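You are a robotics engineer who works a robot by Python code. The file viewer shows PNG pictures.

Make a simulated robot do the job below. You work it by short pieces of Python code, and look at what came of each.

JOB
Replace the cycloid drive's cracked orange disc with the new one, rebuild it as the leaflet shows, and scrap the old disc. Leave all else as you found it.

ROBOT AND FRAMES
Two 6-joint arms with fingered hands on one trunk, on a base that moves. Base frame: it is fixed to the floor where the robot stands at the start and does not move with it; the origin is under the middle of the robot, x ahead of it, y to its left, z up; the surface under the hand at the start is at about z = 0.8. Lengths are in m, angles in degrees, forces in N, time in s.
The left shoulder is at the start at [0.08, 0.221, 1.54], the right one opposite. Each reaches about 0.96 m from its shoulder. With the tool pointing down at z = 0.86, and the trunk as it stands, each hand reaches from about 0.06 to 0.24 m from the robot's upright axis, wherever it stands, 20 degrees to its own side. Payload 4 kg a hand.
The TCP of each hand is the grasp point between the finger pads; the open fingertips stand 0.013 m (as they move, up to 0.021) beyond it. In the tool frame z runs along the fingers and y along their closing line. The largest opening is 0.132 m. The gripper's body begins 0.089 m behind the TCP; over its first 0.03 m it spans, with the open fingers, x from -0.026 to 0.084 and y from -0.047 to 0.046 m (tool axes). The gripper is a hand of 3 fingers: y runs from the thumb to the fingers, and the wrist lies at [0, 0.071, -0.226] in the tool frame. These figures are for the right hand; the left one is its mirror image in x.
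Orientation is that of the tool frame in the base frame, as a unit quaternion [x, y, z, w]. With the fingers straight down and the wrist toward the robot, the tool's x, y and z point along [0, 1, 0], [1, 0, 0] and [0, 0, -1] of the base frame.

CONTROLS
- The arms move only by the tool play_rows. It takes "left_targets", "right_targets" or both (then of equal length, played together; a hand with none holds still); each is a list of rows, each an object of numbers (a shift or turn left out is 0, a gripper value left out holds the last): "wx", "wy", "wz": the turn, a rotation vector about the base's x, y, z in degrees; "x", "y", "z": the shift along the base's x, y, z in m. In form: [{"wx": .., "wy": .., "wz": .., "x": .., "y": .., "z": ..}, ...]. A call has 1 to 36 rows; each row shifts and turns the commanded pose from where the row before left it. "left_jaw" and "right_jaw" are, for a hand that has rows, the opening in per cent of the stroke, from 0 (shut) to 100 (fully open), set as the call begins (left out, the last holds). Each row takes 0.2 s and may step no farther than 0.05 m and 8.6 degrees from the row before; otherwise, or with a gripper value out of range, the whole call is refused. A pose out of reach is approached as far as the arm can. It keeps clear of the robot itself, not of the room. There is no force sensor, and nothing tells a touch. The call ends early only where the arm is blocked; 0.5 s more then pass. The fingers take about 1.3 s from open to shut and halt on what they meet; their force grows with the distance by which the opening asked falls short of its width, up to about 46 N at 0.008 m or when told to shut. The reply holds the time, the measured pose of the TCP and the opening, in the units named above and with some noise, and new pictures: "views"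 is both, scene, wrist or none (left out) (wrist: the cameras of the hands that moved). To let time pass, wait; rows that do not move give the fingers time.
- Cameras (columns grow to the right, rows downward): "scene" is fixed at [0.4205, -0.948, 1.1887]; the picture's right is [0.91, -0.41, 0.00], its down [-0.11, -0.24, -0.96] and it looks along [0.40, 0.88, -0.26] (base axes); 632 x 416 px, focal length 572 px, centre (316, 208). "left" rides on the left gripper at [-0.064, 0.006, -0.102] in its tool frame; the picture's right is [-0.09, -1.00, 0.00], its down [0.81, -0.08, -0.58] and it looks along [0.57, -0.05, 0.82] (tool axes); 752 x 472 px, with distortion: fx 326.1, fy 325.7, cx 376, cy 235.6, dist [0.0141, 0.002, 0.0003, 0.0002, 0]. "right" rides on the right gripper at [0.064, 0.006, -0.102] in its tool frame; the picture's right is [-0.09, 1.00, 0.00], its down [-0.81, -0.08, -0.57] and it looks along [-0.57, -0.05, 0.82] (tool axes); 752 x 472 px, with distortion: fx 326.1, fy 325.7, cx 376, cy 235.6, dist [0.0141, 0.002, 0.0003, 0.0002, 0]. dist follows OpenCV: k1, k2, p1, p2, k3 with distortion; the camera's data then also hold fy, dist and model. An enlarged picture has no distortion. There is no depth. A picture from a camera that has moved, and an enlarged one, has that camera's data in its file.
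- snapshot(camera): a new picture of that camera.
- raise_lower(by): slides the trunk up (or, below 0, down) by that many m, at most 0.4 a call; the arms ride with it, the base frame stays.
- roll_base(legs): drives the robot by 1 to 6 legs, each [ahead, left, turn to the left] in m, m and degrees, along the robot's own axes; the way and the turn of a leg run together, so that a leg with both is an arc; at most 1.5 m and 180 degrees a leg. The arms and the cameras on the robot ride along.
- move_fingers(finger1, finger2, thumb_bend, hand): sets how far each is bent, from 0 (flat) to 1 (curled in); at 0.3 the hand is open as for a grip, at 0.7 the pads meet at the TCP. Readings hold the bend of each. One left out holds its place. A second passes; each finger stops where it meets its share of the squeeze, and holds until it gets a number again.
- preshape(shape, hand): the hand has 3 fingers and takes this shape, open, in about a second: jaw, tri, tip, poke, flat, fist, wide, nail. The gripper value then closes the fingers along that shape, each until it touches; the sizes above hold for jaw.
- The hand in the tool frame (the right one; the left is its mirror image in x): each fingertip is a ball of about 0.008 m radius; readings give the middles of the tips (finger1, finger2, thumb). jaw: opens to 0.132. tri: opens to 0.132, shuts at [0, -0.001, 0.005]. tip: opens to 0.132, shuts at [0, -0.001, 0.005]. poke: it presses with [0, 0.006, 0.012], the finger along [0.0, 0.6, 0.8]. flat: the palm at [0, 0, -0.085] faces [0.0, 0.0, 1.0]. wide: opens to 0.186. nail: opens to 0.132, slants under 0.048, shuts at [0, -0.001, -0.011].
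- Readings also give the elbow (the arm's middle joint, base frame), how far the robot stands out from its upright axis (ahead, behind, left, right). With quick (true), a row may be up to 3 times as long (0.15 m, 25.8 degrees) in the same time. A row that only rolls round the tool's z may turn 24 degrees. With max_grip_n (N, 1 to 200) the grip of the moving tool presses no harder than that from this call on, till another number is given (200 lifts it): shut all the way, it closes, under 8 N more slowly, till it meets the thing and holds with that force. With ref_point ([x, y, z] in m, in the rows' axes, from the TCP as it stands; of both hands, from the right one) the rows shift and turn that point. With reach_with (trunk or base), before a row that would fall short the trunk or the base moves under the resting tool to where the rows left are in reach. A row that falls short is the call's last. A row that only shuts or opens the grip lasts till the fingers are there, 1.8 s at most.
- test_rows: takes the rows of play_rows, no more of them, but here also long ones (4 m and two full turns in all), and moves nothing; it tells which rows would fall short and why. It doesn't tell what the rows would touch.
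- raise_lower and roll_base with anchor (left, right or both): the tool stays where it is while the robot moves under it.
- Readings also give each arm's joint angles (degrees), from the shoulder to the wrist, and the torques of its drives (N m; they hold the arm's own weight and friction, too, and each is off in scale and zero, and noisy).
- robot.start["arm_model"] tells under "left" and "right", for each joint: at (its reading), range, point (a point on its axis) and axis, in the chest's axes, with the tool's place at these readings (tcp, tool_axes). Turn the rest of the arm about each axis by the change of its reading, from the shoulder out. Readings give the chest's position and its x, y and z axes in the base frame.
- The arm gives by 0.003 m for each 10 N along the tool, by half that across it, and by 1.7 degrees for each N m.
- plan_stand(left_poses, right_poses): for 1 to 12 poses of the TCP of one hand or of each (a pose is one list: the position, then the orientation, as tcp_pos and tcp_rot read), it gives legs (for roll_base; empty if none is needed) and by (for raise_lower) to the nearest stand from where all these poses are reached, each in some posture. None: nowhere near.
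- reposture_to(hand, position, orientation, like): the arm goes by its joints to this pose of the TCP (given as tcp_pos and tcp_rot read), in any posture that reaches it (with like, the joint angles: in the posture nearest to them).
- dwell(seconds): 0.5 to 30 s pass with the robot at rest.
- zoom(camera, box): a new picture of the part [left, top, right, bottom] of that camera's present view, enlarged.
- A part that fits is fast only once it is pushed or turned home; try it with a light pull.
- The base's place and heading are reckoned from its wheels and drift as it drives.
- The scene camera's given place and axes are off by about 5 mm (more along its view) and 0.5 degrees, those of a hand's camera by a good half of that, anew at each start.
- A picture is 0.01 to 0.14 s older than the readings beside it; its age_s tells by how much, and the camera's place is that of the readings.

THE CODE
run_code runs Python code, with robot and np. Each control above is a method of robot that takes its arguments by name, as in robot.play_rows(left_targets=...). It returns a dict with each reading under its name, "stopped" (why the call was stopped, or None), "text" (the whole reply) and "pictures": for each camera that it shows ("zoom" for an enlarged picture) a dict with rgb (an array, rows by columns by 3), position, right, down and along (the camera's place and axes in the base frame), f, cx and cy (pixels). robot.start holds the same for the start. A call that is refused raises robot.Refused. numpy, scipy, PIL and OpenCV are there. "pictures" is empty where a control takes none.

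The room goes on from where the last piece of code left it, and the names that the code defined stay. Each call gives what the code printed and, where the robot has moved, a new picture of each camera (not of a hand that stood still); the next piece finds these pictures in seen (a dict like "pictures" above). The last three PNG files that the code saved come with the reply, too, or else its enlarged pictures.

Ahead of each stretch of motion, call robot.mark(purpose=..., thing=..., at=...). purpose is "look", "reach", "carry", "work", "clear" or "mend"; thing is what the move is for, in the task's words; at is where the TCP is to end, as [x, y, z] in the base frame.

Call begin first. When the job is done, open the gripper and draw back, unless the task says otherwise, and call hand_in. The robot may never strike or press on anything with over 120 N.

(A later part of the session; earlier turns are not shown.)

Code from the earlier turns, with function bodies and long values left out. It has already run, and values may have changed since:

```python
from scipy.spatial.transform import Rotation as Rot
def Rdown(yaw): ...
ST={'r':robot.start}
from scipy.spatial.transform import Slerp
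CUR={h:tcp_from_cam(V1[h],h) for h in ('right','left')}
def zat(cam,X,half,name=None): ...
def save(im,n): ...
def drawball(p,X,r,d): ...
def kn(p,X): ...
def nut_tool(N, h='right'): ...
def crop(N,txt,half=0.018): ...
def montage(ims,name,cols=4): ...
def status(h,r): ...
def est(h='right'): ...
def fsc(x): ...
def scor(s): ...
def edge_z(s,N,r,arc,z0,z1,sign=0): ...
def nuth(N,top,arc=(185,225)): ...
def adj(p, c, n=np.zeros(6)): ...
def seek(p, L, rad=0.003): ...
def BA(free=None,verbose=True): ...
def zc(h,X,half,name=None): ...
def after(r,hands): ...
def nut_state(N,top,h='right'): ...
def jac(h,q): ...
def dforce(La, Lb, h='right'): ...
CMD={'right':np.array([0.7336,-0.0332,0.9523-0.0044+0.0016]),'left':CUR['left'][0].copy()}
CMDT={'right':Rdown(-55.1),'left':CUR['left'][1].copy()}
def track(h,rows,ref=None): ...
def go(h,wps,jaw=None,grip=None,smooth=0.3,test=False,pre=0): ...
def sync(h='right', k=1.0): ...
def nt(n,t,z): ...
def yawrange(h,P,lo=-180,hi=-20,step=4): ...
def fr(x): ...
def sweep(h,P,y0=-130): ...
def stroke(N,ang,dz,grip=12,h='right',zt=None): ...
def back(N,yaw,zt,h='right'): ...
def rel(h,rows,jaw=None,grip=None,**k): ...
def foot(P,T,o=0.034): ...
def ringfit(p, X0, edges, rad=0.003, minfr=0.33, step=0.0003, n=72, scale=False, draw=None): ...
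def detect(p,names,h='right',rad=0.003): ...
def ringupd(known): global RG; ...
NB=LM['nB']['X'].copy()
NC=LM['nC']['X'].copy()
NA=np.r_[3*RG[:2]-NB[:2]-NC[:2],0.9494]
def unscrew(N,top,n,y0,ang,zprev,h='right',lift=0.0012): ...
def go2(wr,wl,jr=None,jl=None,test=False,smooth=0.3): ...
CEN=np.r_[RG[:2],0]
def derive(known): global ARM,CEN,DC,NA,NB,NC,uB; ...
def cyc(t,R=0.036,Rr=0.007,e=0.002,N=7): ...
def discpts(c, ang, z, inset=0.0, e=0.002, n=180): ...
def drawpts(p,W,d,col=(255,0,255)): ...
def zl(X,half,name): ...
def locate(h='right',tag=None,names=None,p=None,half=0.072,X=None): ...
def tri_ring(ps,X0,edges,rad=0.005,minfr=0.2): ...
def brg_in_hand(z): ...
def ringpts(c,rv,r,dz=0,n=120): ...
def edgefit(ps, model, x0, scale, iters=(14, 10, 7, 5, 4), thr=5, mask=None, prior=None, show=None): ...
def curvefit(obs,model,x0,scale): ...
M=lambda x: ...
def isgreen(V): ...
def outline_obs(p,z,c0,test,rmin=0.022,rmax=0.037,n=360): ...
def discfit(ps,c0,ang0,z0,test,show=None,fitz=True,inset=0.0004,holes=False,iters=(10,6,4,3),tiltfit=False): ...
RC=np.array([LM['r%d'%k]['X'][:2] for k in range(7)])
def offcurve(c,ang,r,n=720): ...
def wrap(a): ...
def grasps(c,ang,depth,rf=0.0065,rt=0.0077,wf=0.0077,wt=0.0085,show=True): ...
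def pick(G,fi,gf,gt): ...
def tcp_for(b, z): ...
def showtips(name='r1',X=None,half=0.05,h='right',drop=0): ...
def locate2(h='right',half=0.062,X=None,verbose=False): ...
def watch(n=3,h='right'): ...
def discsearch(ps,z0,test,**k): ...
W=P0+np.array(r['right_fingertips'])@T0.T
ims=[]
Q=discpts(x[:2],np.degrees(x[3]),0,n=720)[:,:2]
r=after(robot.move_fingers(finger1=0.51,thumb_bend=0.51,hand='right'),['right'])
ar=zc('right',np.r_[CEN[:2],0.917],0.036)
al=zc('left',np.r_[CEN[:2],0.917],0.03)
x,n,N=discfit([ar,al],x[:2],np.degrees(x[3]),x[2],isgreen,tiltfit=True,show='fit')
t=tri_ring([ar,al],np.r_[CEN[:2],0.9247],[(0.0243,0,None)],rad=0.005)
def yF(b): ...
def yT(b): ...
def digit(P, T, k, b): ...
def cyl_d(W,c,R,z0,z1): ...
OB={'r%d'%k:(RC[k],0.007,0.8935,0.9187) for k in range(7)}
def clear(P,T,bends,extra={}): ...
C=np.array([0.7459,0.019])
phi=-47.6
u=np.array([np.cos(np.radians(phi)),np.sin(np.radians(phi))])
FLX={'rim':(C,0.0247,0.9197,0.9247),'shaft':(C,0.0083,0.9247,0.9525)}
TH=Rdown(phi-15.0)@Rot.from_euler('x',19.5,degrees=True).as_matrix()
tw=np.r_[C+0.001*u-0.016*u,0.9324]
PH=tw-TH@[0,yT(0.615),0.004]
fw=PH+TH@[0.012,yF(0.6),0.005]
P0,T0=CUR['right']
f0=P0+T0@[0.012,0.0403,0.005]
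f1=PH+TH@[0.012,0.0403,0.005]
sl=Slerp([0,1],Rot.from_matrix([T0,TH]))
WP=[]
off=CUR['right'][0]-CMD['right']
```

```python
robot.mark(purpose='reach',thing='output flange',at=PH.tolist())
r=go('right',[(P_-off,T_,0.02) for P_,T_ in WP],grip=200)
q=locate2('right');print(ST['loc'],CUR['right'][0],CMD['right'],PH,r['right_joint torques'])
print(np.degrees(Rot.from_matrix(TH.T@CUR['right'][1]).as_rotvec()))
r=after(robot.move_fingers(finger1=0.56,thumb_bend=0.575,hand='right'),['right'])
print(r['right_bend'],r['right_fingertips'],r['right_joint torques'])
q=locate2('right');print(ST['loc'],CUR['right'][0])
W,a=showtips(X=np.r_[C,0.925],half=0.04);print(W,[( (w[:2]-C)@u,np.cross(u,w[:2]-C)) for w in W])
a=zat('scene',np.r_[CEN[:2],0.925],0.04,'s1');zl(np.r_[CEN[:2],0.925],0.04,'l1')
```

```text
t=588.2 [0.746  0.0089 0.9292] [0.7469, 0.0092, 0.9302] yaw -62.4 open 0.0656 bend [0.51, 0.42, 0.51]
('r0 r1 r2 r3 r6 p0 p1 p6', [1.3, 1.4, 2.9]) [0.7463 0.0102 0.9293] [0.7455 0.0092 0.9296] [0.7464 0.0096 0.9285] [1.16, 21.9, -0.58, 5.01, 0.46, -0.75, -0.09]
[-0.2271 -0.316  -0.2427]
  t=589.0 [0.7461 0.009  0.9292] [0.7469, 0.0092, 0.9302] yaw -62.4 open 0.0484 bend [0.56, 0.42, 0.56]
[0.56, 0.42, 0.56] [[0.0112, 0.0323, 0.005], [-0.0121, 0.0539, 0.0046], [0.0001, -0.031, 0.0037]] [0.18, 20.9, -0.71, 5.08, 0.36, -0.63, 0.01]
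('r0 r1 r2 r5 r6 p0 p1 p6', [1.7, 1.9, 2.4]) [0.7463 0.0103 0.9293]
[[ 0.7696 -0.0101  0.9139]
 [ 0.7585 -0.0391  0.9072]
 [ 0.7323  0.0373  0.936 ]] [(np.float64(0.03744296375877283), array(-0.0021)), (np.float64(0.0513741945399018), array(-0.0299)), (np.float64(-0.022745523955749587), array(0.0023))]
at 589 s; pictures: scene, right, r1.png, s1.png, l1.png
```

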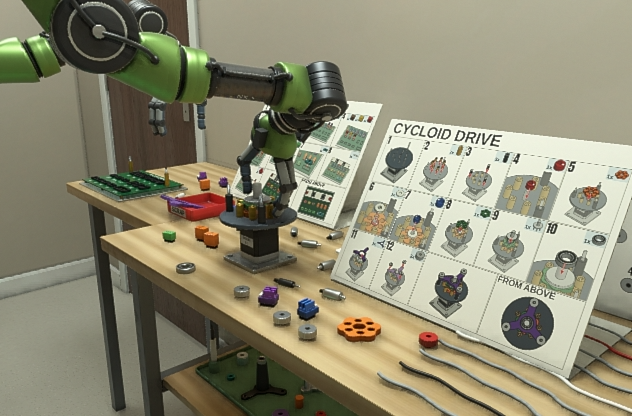

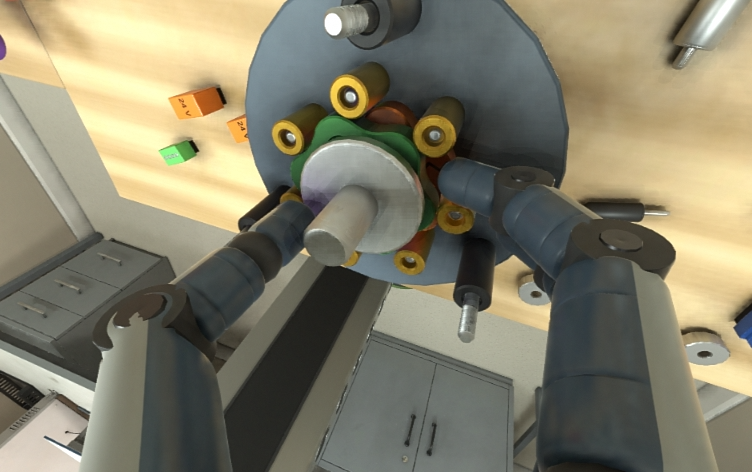

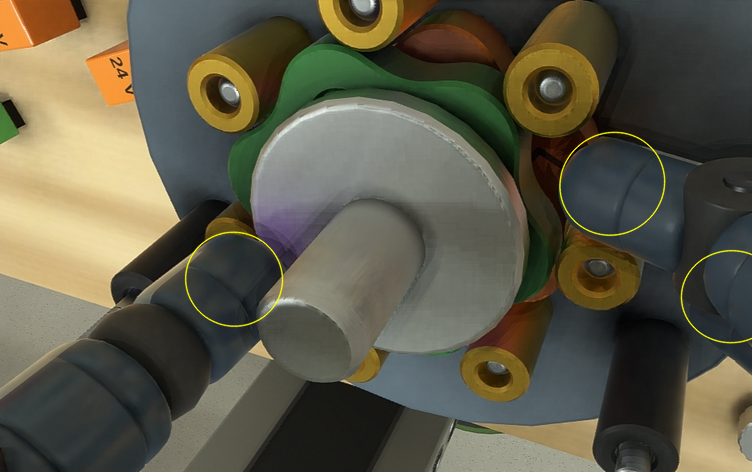

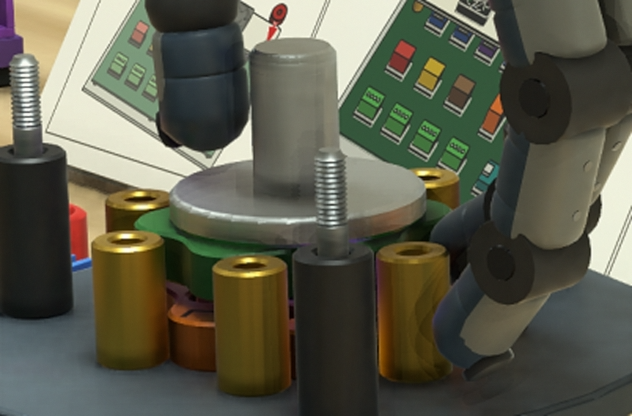

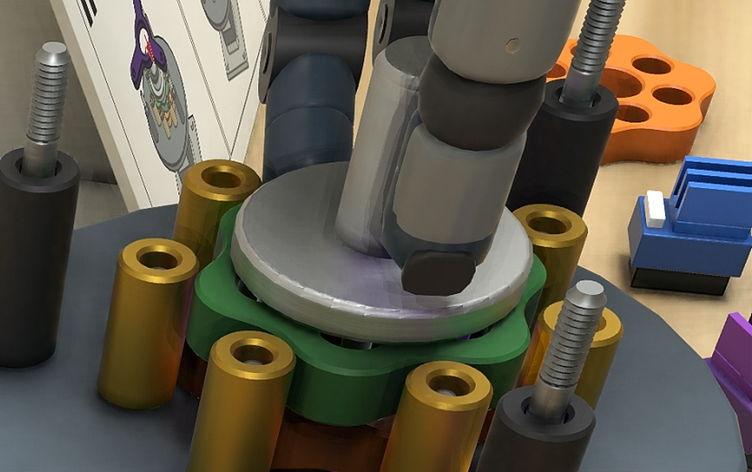

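```python
r=rel('right',[{'x':-0.0002,'y':-0.0003,'z':-0.0013}])
r=after(robot.move_fingers(finger1=0.618,thumb_bend=0.625,hand='right'),['right'])
print(r['right_bend'],r['right_fingertips'],r['right_joint torques'])
r=watch(1)
q=locate2('right');print(ST['loc'],CUR['right'][0])
W,a=showtips(X=np.r_[C,0.925],half=0.04);print(W)
a=zat('scene',np.r_[CEN[:2],0.925],0.04,'s1');zl(np.r_[CEN[:2],0.925],0.04,'l1')
```

```text
t=589.6 [0.747  0.0095 0.9286] [0.7469, 0.0087, 0.928] yaw -62.5 open 0.0484 bend [0.56, 0.42, 0.57]
  t=590.9 [0.7469 0.0095 0.9288] [0.7466, 0.009, 0.928] yaw -62.2 open 0.034 bend [0.6, 0.42, 0.62]
[0.6, 0.42, 0.62] [[0.0115, 0.0243, 0.0063], [-0.0121, 0.0539, 0.0046], [-0.0002, -0.023, 0.0055]] [-0.58, 20.74, -0.44, 4.51, 0.4, -0.24, -0.02]
591.6 [0.7464, 0.009, 0.9281] [0.6, 0.42, 0.62] [[0.013, 0.0245, 0.0053], [-0.0121, 0.0539, 0.0046], [-0.0002, -0.023, 0.0055]] [-0.51, 20.53, -0.65, 4.03, 0.32, -0.24, -0.02]
  t=591.6 [0.7464 0.01   0.9285] [0.7464, 0.009, 0.9281] yaw -62.2 open 0.0343 bend [0.6, 0.42, 0.62]
('r0 r1 r2 r5 p0 p1 p6', [1.5, 1.9, 2.8]) [0.7454 0.01   0.9281]
[[ 0.7668 -0.0029  0.915 ]
 [ 0.7576 -0.0393  0.906 ]
 [ 0.7342  0.0307  0.9306]]
at 595 s; pictures: scene, right, r1.png, s1.png, l1.png
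```

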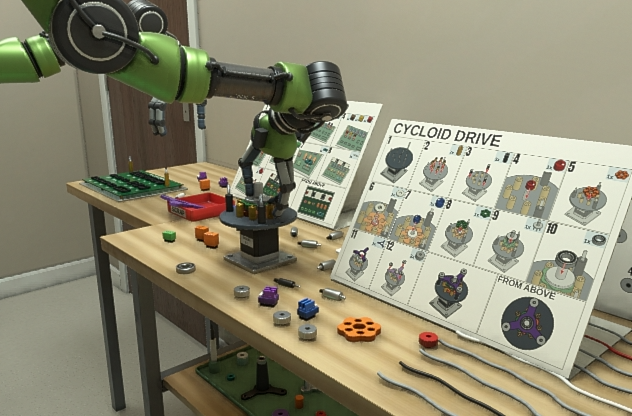

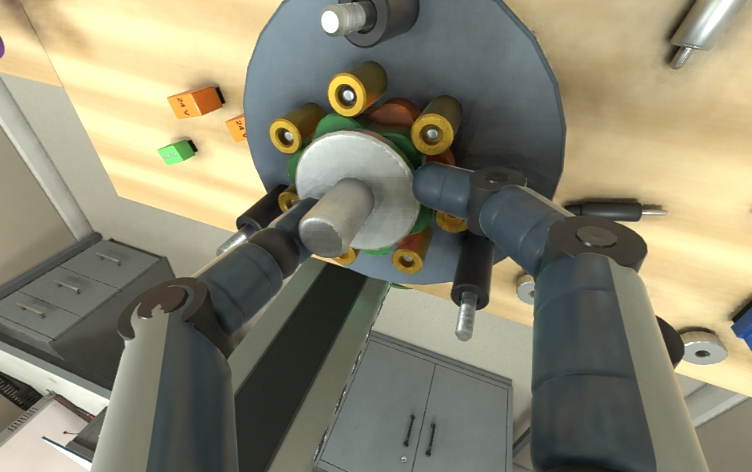

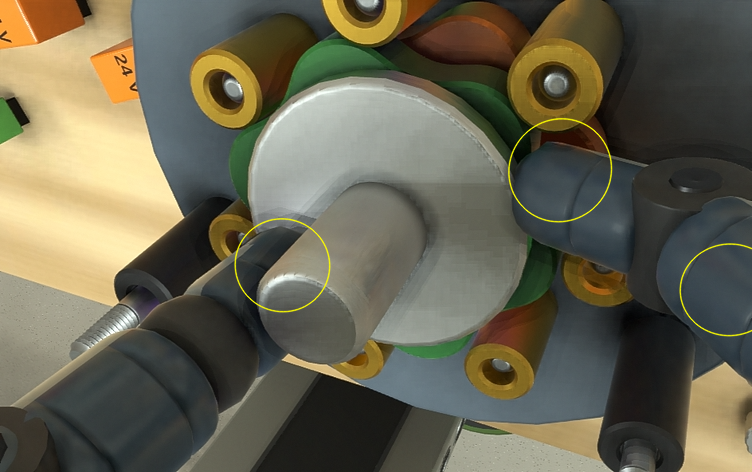

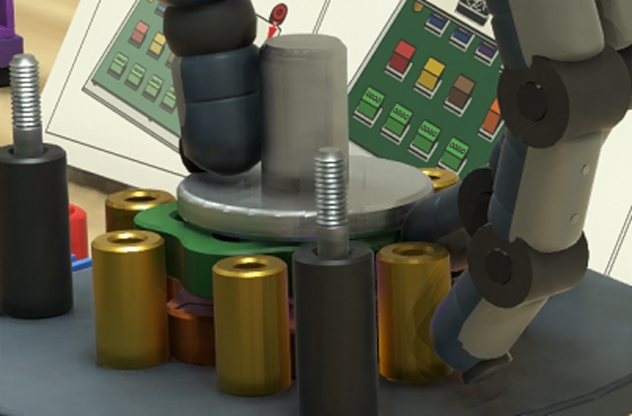

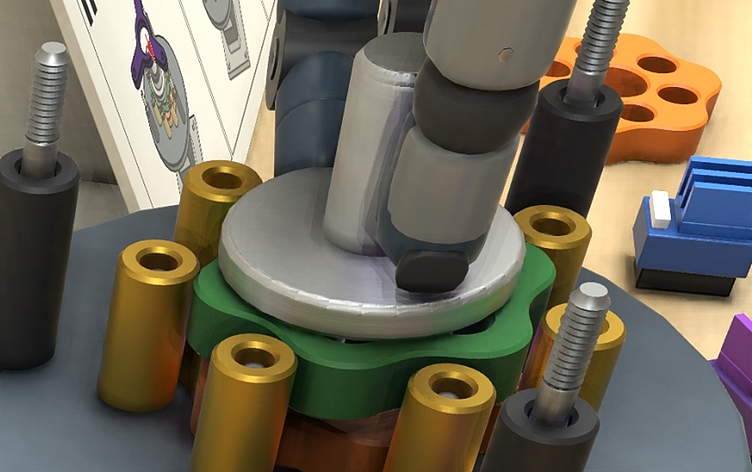

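```python
def flange_state(z0=0.9247,c=None,show=True):
    q=locate2('right');ql=locate2('left',0.07)
    c=C if c is None else c
    ar=zc('right',np.r_[c,z0+0.008],0.036);al=zc('left',np.r_[c,z0+0.008],0.034)
    M=lambda x:[ringpts(x[:3],x[3:],0.0246),ringpts(x[:3],x[3:],0.0072,dz=0.0278,n=50)]
    s=ringfit(ar,np.r_[c,z0],[(0.0243,0,None)],rad=0.006,minfr=0.15)
    c0=s[0][:2] if s else c
    best=[edgefit([ar,al],M,list(c0)+[z0+dz,0,0],[.001]*3+[.03]*2,thr=3,iters=(10,7,5,4,3),prior=lambda x:x[3:]/0.1) for dz in (-0.001,0,0.001)]
    x=max(best,key=lambda b:b[1])[0]
    x,n,N=edgefit([ar,al],M,x,[.001]*3+[.03]*2,thr=3,iters=(3,),show='fit' if show else None)
    P0,T0=CUR['right'];W=P0+np.array(ST['r']['right_fingertips'])@T0.T
    ch=(W[0]-W[2])[:2];ch/=np.linalg.norm(ch)
    print('flange',x,n,N,'TCP',P0);print(' off chord %.1f mm'%(np.cross(ch,x[:2]-W[2,:2])*1e3),' finger r,z',np.linalg.norm(W[0,:2]-x[:2]).round(4),(W[0,2]-x[2]).round(4),' thumb r,z',np.linalg.norm(W[2,:2]-x[:2]).round(4),(W[2,2]-x[2]).round(4),'in tool',T0.T@(x[:3]-P0))
    return x
r=watch(1)
x=flange_state(c=C+[0.002,0])
```

```text
598.8 [0.7467, 0.0088, 0.9278] [0.6, 0.42, 0.62] [[0.0121, 0.0236, 0.006], [-0.0121, 0.0539, 0.0046], [-0.0001, -0.0238, 0.0039]] [-0.31, 21.11, -0.47, 4.68, 0.42, -0.48, -0.03]
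  t=598.8 [0.7457 0.009  0.9277] [0.7467, 0.0088, 0.9278] yaw -62.4 open 0.0339 bend [0.6, 0.42, 0.62]
flange [0.7482 0.0196 0.9246 0.0059 0.0098] 121 213 TCP [0.7455 0.0101 0.928 ]
 off chord 2.3 mm  finger r,z 0.028 -0.0101  thumb r,z 0.0179 0.0076 in tool [ 0.0069 -0.0057  0.0055]
at 604 s; pictures: scene, fit.png
```

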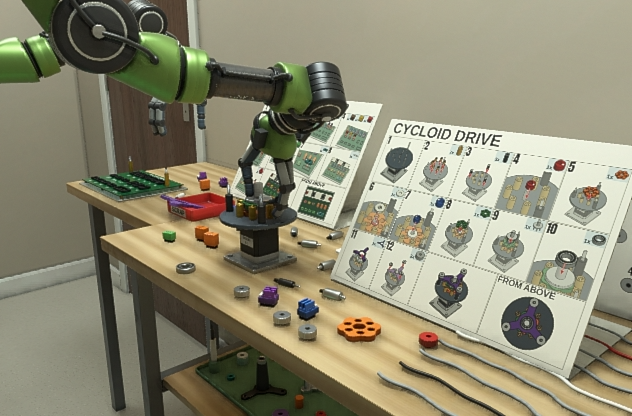

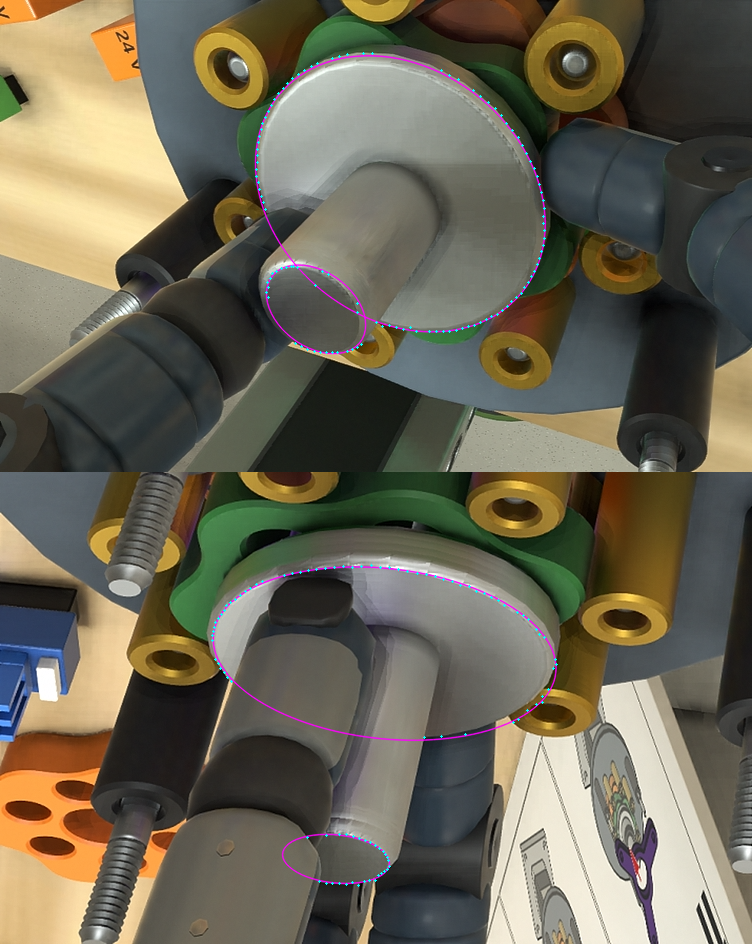

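```python
ft=np.array([0.012,0.024,0.005])
fw=CMD['right']+CMDT['right']@ft
T1=Rot.from_euler('z',-5.5,degrees=True).as_matrix()@CMDT['right'];P1=fw-T1@ft
robot.mark(purpose='carry',thing='output flange',at=(P1+[0,0,0.06]).tolist())
r=go('right',[(P1,T1,0.01),(P1+[0,0,0.004],T1,0.008)])
print(r['right_bend'],r['right_fingertips'],r['right_joint torques'])
x=flange_state(z0=0.927,c=C+[0.001,0])
a=zat('scene',np.r_[CEN[:2],0.925],0.04,'s1')
```

```text
t=606.0 [0.7485 0.01   0.9311] [0.7495, 0.011, 0.9324] yaw -67.9 open 0.0342 bend [0.6, 0.42, 0.62]
[0.6, 0.42, 0.62] [[0.0126, 0.0237, 0.0049], [-0.0121, 0.0539, 0.0046], [0.0, -0.0242, 0.005]] [0.11, 18.38, -0.67, 4.28, 0.27, -0.87, 0.19]
flange [ 0.7454  0.0169  0.9255  0.015  -0.0302] 118 199 TCP [0.7481 0.0112 0.9322]
 off chord -5.2 mm  finger r,z 0.0299 -0.0058  thumb r,z 0.0182 0.0101 in tool [-0.0003 -0.0037  0.0085]
at 611 s; pictures: scene, right, fit.png, s1.png
```

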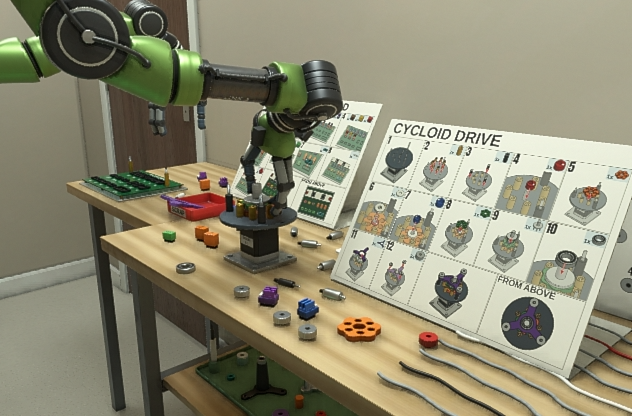

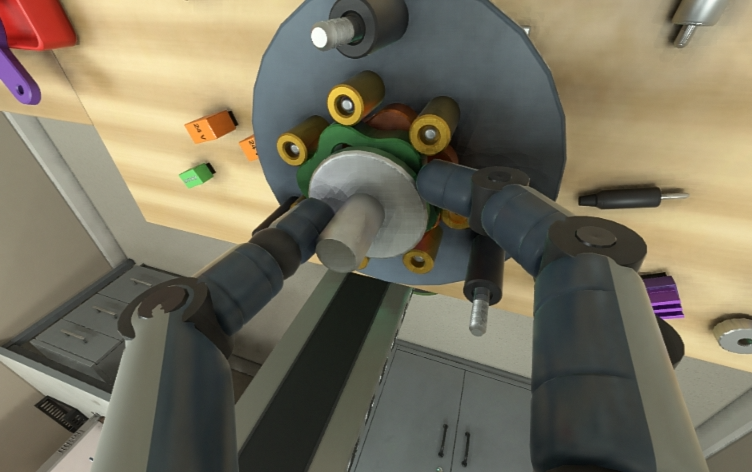

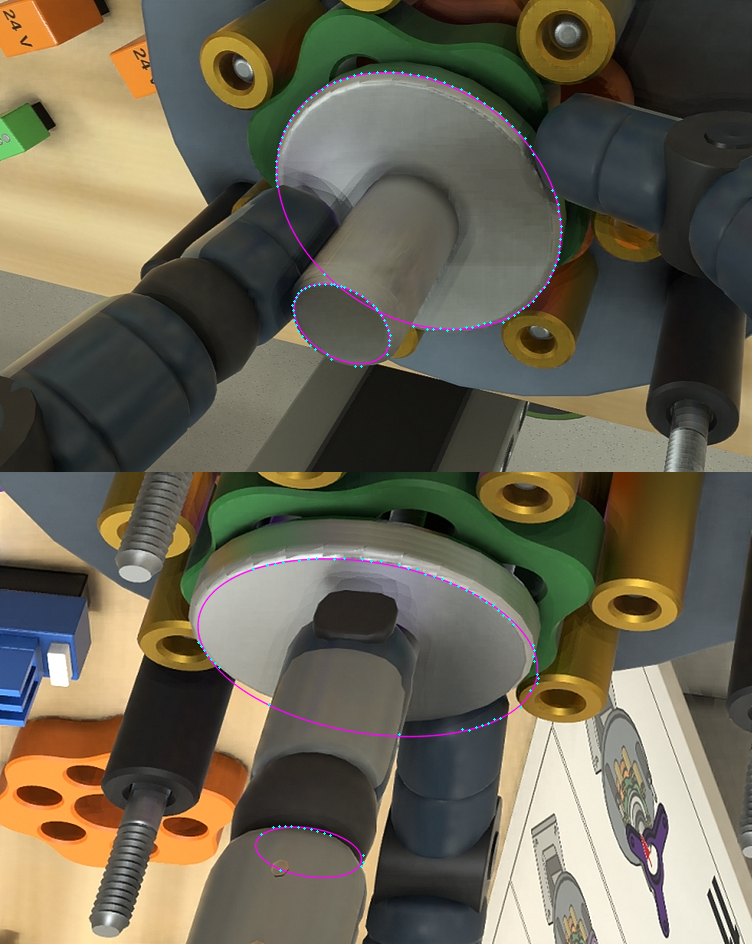

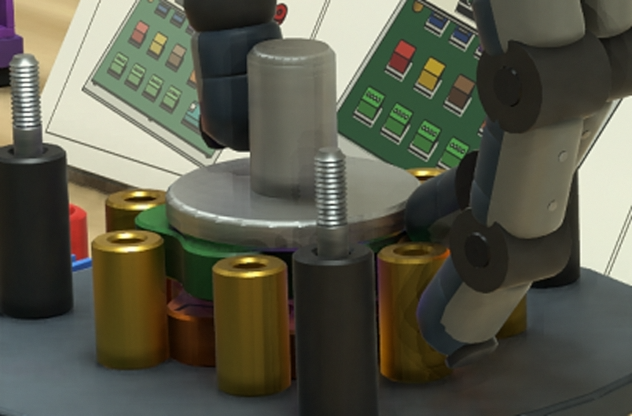

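```python
robot.mark(purpose='mend',thing='output flange (grip again with more preload)',at=PH.tolist())
r=after(robot.move_fingers(finger1=0.54,thumb_bend=0.61,hand='right'),['right'])
print(r['right_bend'],r['right_fingertips'],r['right_joint torques'])
x=flange_state(z0=0.9247,c=C,show=False)
Cn=x[:2].copy()
# thumb ball 16.5 mm from the axis, axis 3 mm to the camera side of the thumb's plane; finger 1 through the middle of its gap
best=None
for yw in np.arange(-72,-54,0.25):
    T_=Rdown(yw)@Rot.from_euler('x',19.5,degrees=True).as_matrix();ex=Rdown(yw)[:2,0];ey=Rdown(yw)[:2,1]
    tw=np.r_[Cn-0.0035*ex-0.0150*ey,0.9322];P_=tw-T_@[0,yT(0.645),0.004]
    fw=P_+T_@[0.012,yF(0.573),0.005];dd=np.linalg.norm(RC-fw[:2],axis=1);c_=abs(dd[0]-dd[6])
    if best is None or c_<best[0]: best=(c_,yw,P_,T_,fw)
_,yw,PH,TH,fw=best;print(yw,PH,fw,np.linalg.norm(fw[:2]-Cn))
FLX={'rim':(Cn,0.0247,0.9197,0.9247),'shaft':(Cn,0.0083,0.9247,0.9525)}
for bb in ((0.54,0.42,0.61),(0.573,0.42,0.645),(0.59,0.42,0.645)): print(bb,clear(PH,TH,bb,FLX))
print('now',clear(*CUR['right'],(0.54,0.42,0.61),FLX),CUR['right'][0],CMD['right'])
```

```text
t=611.9 [0.7485 0.0104 0.9311] [0.7494, 0.0114, 0.9325] yaw -67.9 open 0.0458 bend [0.53, 0.42, 0.61]
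[0.53, 0.42, 0.61] [[0.0123, 0.0352, 0.0053], [-0.0121, 0.0539, 0.0046], [0.0006, -0.0237, 0.0042]] [0.62, 21.21, -0.34, 4.78, 0.31, -0.58, 0.02]
flange [ 0.7445  0.0168  0.9237 -0.0112  0.0039] 137 193 TCP [0.7479 0.0117 0.9317]
 off chord -5.4 mm  finger r,z 0.0397 -0.0088  thumb r,z 0.0178 0.0119 in tool [-0.0011 -0.003   0.0095]
-60.0 [0.7432 0.0122 0.9299] [ 0.766  -0.0033  0.9158] 0.02944706190778758
(0.54, 0.42, 0.61) r6 0.3 r0 2.9 rim 4.3 | r6 6.6 plate 7.4 spA 11.2 | rim 2.5 shaft 2.9 r3 10.7
(0.573, 0.42, 0.645) rim -1.0 r6 0.5 r0 1.5 | r6 6.6 plate 7.4 spA 11.2 | shaft -1.4 rim 0.5 r3 12.4
(0.59, 0.42, 0.645) rim -3.7 r6 1.2 r0 1.5 | r6 6.6 plate 7.4 spA 11.2 | shaft -1.4 rim 0.5 r3 12.4
now r6 0.4 r0 5.3 rim 7.4 | r6 8.7 spA 9.0 plate 9.3 | shaft 0.2 rim 4.2 r3 14.9 [0.7479 0.0117 0.9317] [0.7467 0.0108 0.9323]
at 612 s; pictures: scene, right, 1507_zoom.png, 1509_zoom.png, 1511_zoom.png
```

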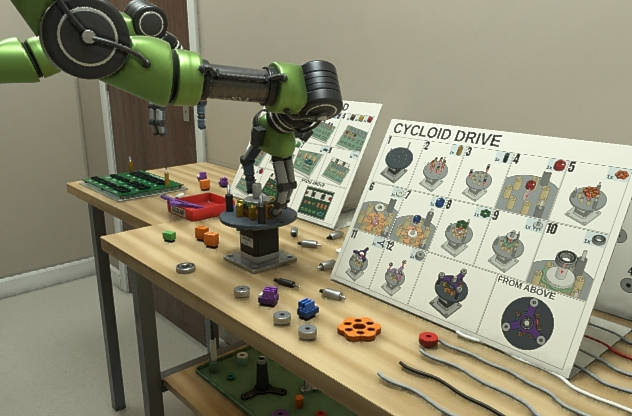

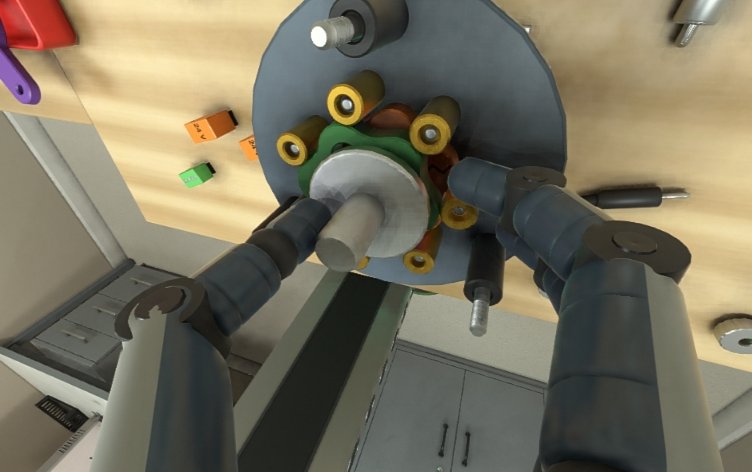

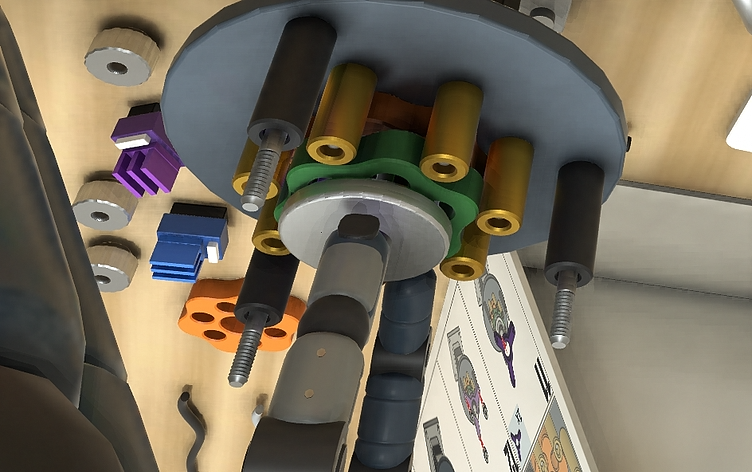

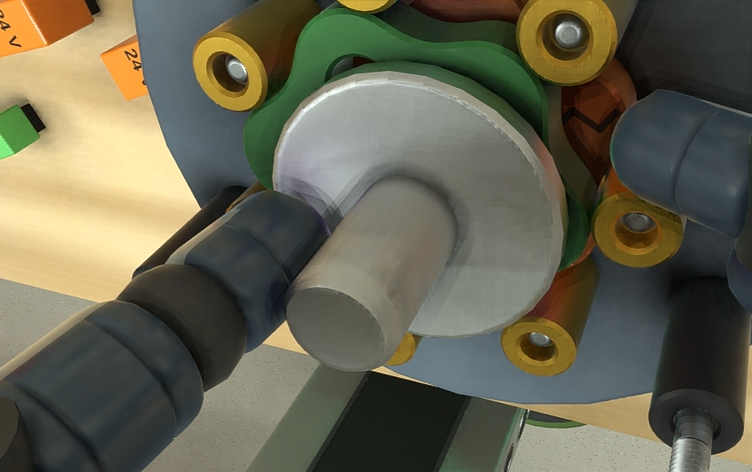

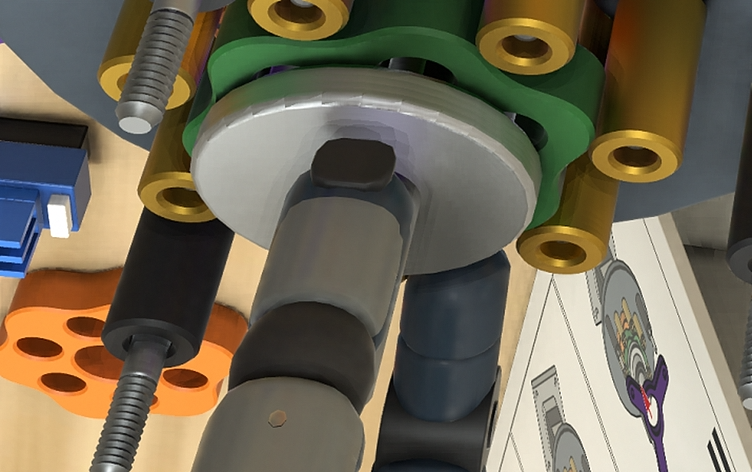

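```python
off=np.array([0.001,0.0008,-0.0006])
r=go('right',[(PH-off+[0,0,0.0015],TH,0.012),(PH-off,TH,0.01)],grip=16)
q=locate2('right');print(ST['loc'],CUR['right'][0],PH,np.degrees(Rot.from_matrix(TH.T@CUR['right'][1]).as_rotvec()))
d=PH-CUR['right'][0]
if np.abs(d).max()>0.0007: r=rel('right',[dict(x=d[0],y=d[1],z=d[2])])
r=after(robot.move_fingers(finger1=0.635,thumb_bend=0.685,hand='right'),['right'])
print(r['right_bend'],r['right_fingertips'],r['right_joint torques'])
r=watch(2)
x=flange_state(z0=0.9255,c=Cn)
a=zat('scene',np.r_[CEN[:2],0.925],0.04,'s1')
```

```text
t=613.6 [0.7428 0.0115 0.9302] [0.7447, 0.0099, 0.9303] yaw -60.1 open 0.0443 bend [0.54, 0.42, 0.61]
('r0 r1 r2 r5 r6 p0 p1 p6', [1.1, 1.2, 1.6]) [0.7427 0.0126 0.9298] [0.7432 0.0122 0.9299] [ 0.1976 -0.5816  0.0266]
  t=615.1 [0.7428 0.0095 0.932 ] [0.7433, 0.0086, 0.9325] yaw -59.9 open 0.0221 bend [0.61, 0.42, 0.68]
[0.61, 0.42, 0.68] [[0.0117, 0.0226, 0.006], [-0.0121, 0.0539, 0.0046], [0.0006, -0.0117, 0.0039]] [-2.19, 19.6, -0.41, 4.38, 0.54, 0.1, -0.3]
615.8 [0.7432, 0.0084, 0.9328] [0.61, 0.42, 0.68] [[0.0121, 0.0223, 0.0062], [-0.0121, 0.0539, 0.0046], [-0.0001, -0.0125, 0.0036]] [-2.81, 19.6, -0.62, 4.24, 0.62, 0.88, -0.48]
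616.3 [0.7433, 0.0085, 0.9324] [0.61, 0.42, 0.67] [[0.0121, 0.0223, 0.0062], [-0.0121, 0.0539, 0.0046], [0.0003, -0.0132, 0.0026]] [-3.1, 19.47, -0.6, 4.5, 0.67, 0.55, -0.39]
  t=616.3 [0.7437 0.0098 0.9314] [0.7433, 0.0085, 0.9324] yaw -60.0 open 0.0217 bend [0.61, 0.42, 0.67]
flange [ 0.7485  0.0235  0.9244 -0.0716 -0.0334] 81 163 TCP [0.7428 0.0107 0.9324]
 off chord 8.6 mm  finger r,z 0.0271 -0.0054  thumb r,z 0.0121 0.0099 in tool [ 0.0114 -0.0051  0.0102]
at 616 s; pictures: scene, right, fit.png, s1.png
```

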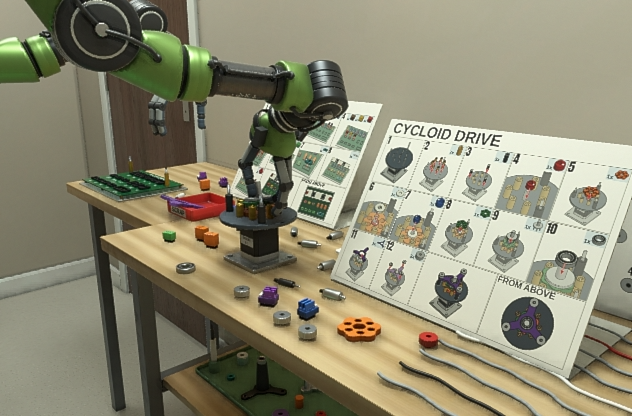

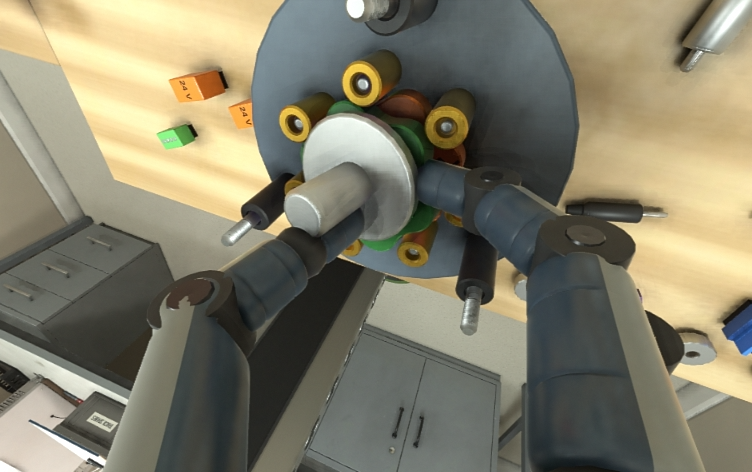

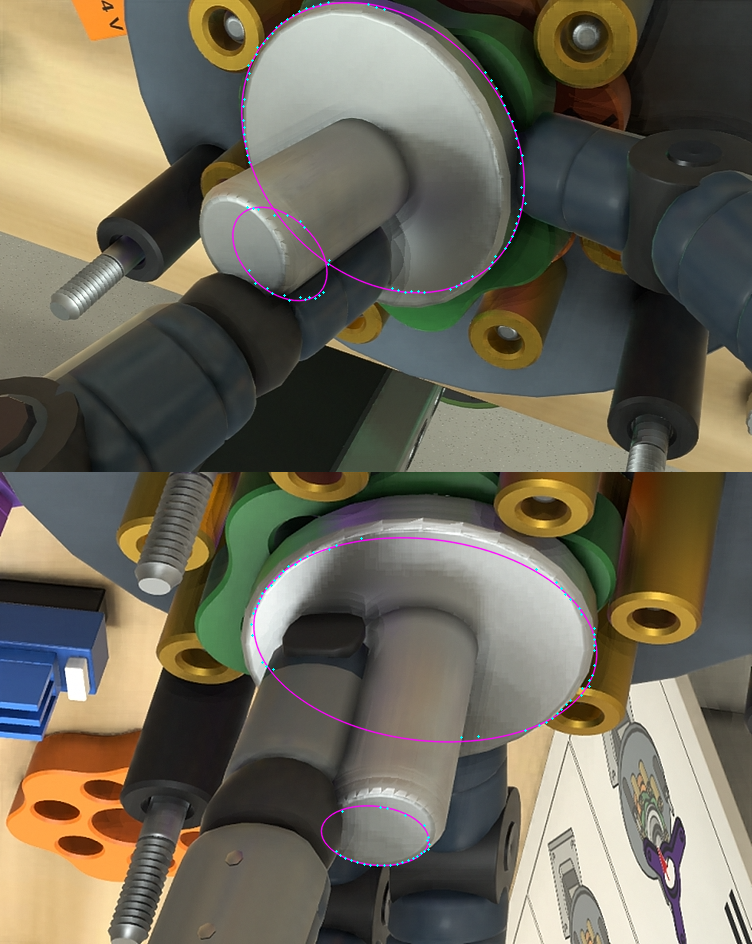

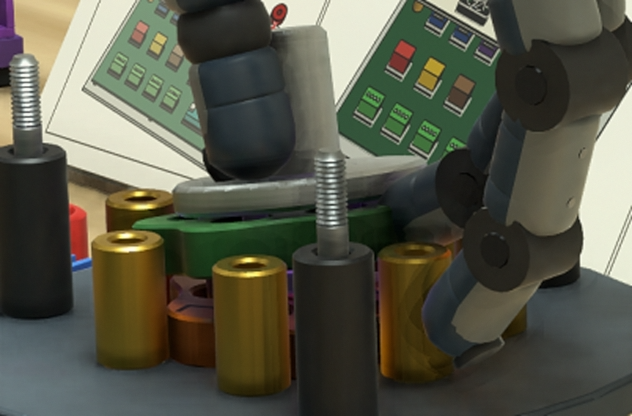

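```python
robot.mark(purpose='mend',thing='output flange (thumb slid off; get both fingers under the rim)',at=CMD['right'].tolist())
r=after(robot.move_fingers(thumb_bend=0.56,hand='right'),['right'])
print(r['right_bend'],r['right_fingertips'],r['right_joint torques'])
r=watch(1)
q=locate2('right');ql=locate2('left',0.07);print(CUR['right'][0],CMD['right'])
ar=zc('right',np.r_[C,0.93],0.04,'r1');al=zc('left',np.r_[C,0.93],0.036,'l1')
a=zat('scene',np.r_[CEN[:2],0.925],0.04,'s1')
```

```text
t=617.5 [0.7434 0.011  0.9313] [0.7448, 0.0104, 0.9303] yaw -60.0 open 0.0416 bend [0.6, 0.42, 0.56]
[0.6, 0.42, 0.56] [[0.0117, 0.0239, 0.0073], [-0.0121, 0.0539, 0.0046], [0.0, -0.0314, 0.0036]] [-0.24, 21.49, -0.31, 4.4, 0.57, -0.99, 0.09]
618.1 [0.7448, 0.0104, 0.9303] [0.6, 0.42, 0.56] [[0.0117, 0.0239, 0.0073], [-0.0121, 0.0539, 0.0046], [0.0, -0.0314, 0.0036]] [-0.6, 21.17, -0.45, 4.8, 0.51, -1.02, 0.02]
  t=618.1 [0.7433 0.0109 0.9314] [0.7448, 0.0104, 0.9303] yaw -60.0 open 0.0413 bend [0.6, 0.42, 0.56]
[0.7427 0.0121 0.9301] [0.7422 0.0114 0.9305]
at 618 s; pictures: scene, right, r1.png, l1.png, s1.png
```

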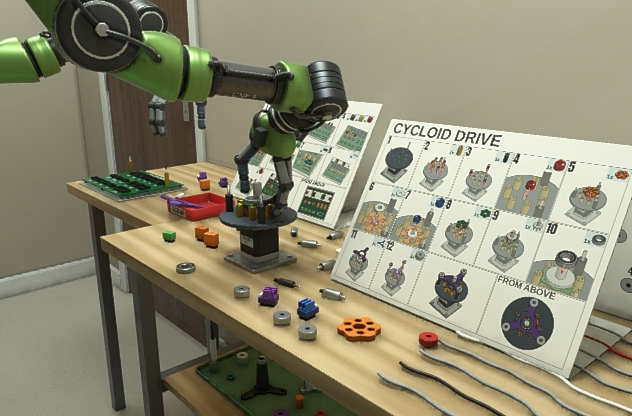

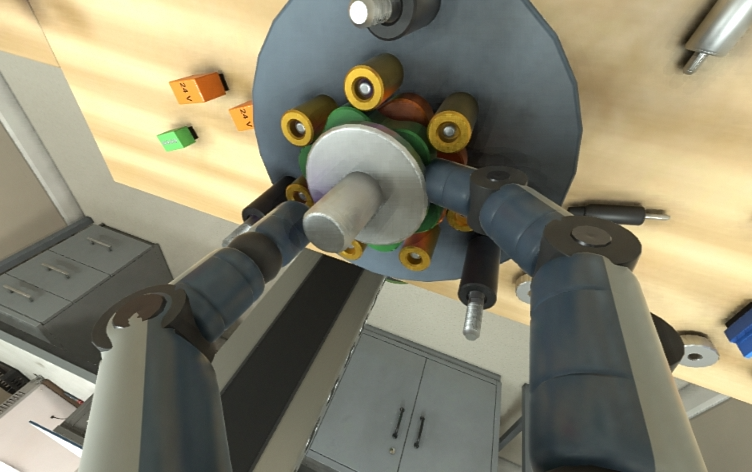

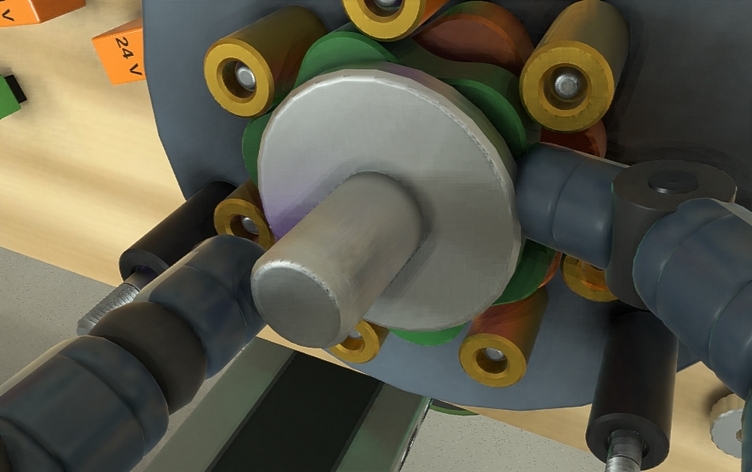

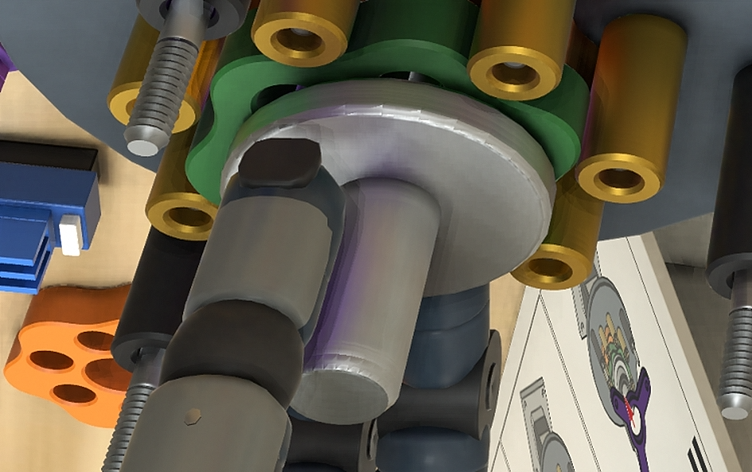

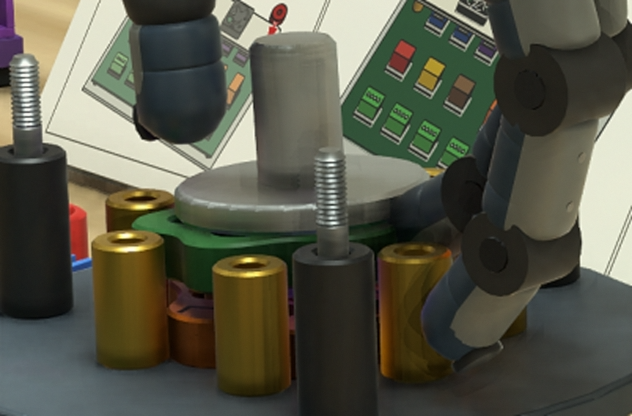

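```python
r=after(robot.move_fingers(thumb_bend=0.53,hand='right'),['right'])
ft=np.array([0.012,0.0225,0.006]);fw=CMD['right']+CMDT['right']@ft
print('finger 1 now',CUR['right'][0]+CUR['right'][1]@ft)
WP=[]
for dz,dy in ((0.004,-4),(0.0065,-16)):
    T1=Rot.from_euler('z',dy,degrees=True).as_matrix()@CMDT['right'];P1=fw+[0,0,dz]+np.r_[np.array([-0.74,-0.67])*0.0012*dy/-16,0]-T1@ft;WP.append((P1,T1,0.008))
    print(clear(P1+off,T1,(0.605,0.42,0.53)));
print(clear(P1+off,T1,(0.605,0.5,0.53)));print(clear(P1+off,T1,(0.605,0.55,0.53)));print(clear(P1+off,T1,(0.605,0.6,0.53)))
r=go('right',WP)
print(r['right_bend'],r['right_fingertips'],r['right_joint torques'])
q=locate2('right');ql=locate2('left',0.07);print(CUR['right'][0],CMD['right'])
ar=zc('right',np.r_[C,0.93],0.04,'r1');al=zc('left',np.r_[C,0.93],0.036,'l1')
a=zat('scene',np.r_[CEN[:2],0.925],0.04,'s1')
```

```text
t=619.0 [0.7434 0.0109 0.9314] [0.7448, 0.0104, 0.9303] yaw -60.0 open 0.047 bend [0.6, 0.42, 0.53]
finger 1 now [0.7634 0.0003 0.9181]
r0 2.8 r6 3.1 plate 21.5 | r6 6.4 spA 8.3 plate 11.4 | r3 16.9 stC 17.1 spC 18.4
r6 3.6 r0 5.0 plate 24.0 | spA 0.4 stA 4.2 r6 6.8 | r2 20.4 r3 21.2 stC 23.9
r6 3.6 r0 5.0 plate 24.0 | r6 0.1 spA 1.3 stA 2.8 | r2 20.4 r3 21.2 stC 23.9
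r6 3.6 r0 5.0 plate 24.0 | r6 1.0 r5 2.7 stA 3.0 | r2 20.4 r3 21.2 stC 23.9
r6 3.6 r0 5.0 plate 24.0 | r5 2.3 stA 2.7 r6 5.4 | r2 20.4 r3 21.2 stC 23.9
  t=621.0 [0.7465 0.0151 0.934 ] [0.7467, 0.0144, 0.9362] yaw -75.9 open 0.0485 bend [0.59, 0.42, 0.53]
[0.59, 0.42, 0.53] [[0.0124, 0.0258, 0.0068], [-0.0121, 0.0539, 0.0046], [-0.0001, -0.0377, 0.0037]] [0.4, 20.28, -0.47, 6.08, 0.73, -0.72, 0.16]
[0.746  0.0159 0.9353] [0.745  0.0157 0.937 ]
at 621 s; pictures: scene, right, r1.png, l1.png, s1.png
```

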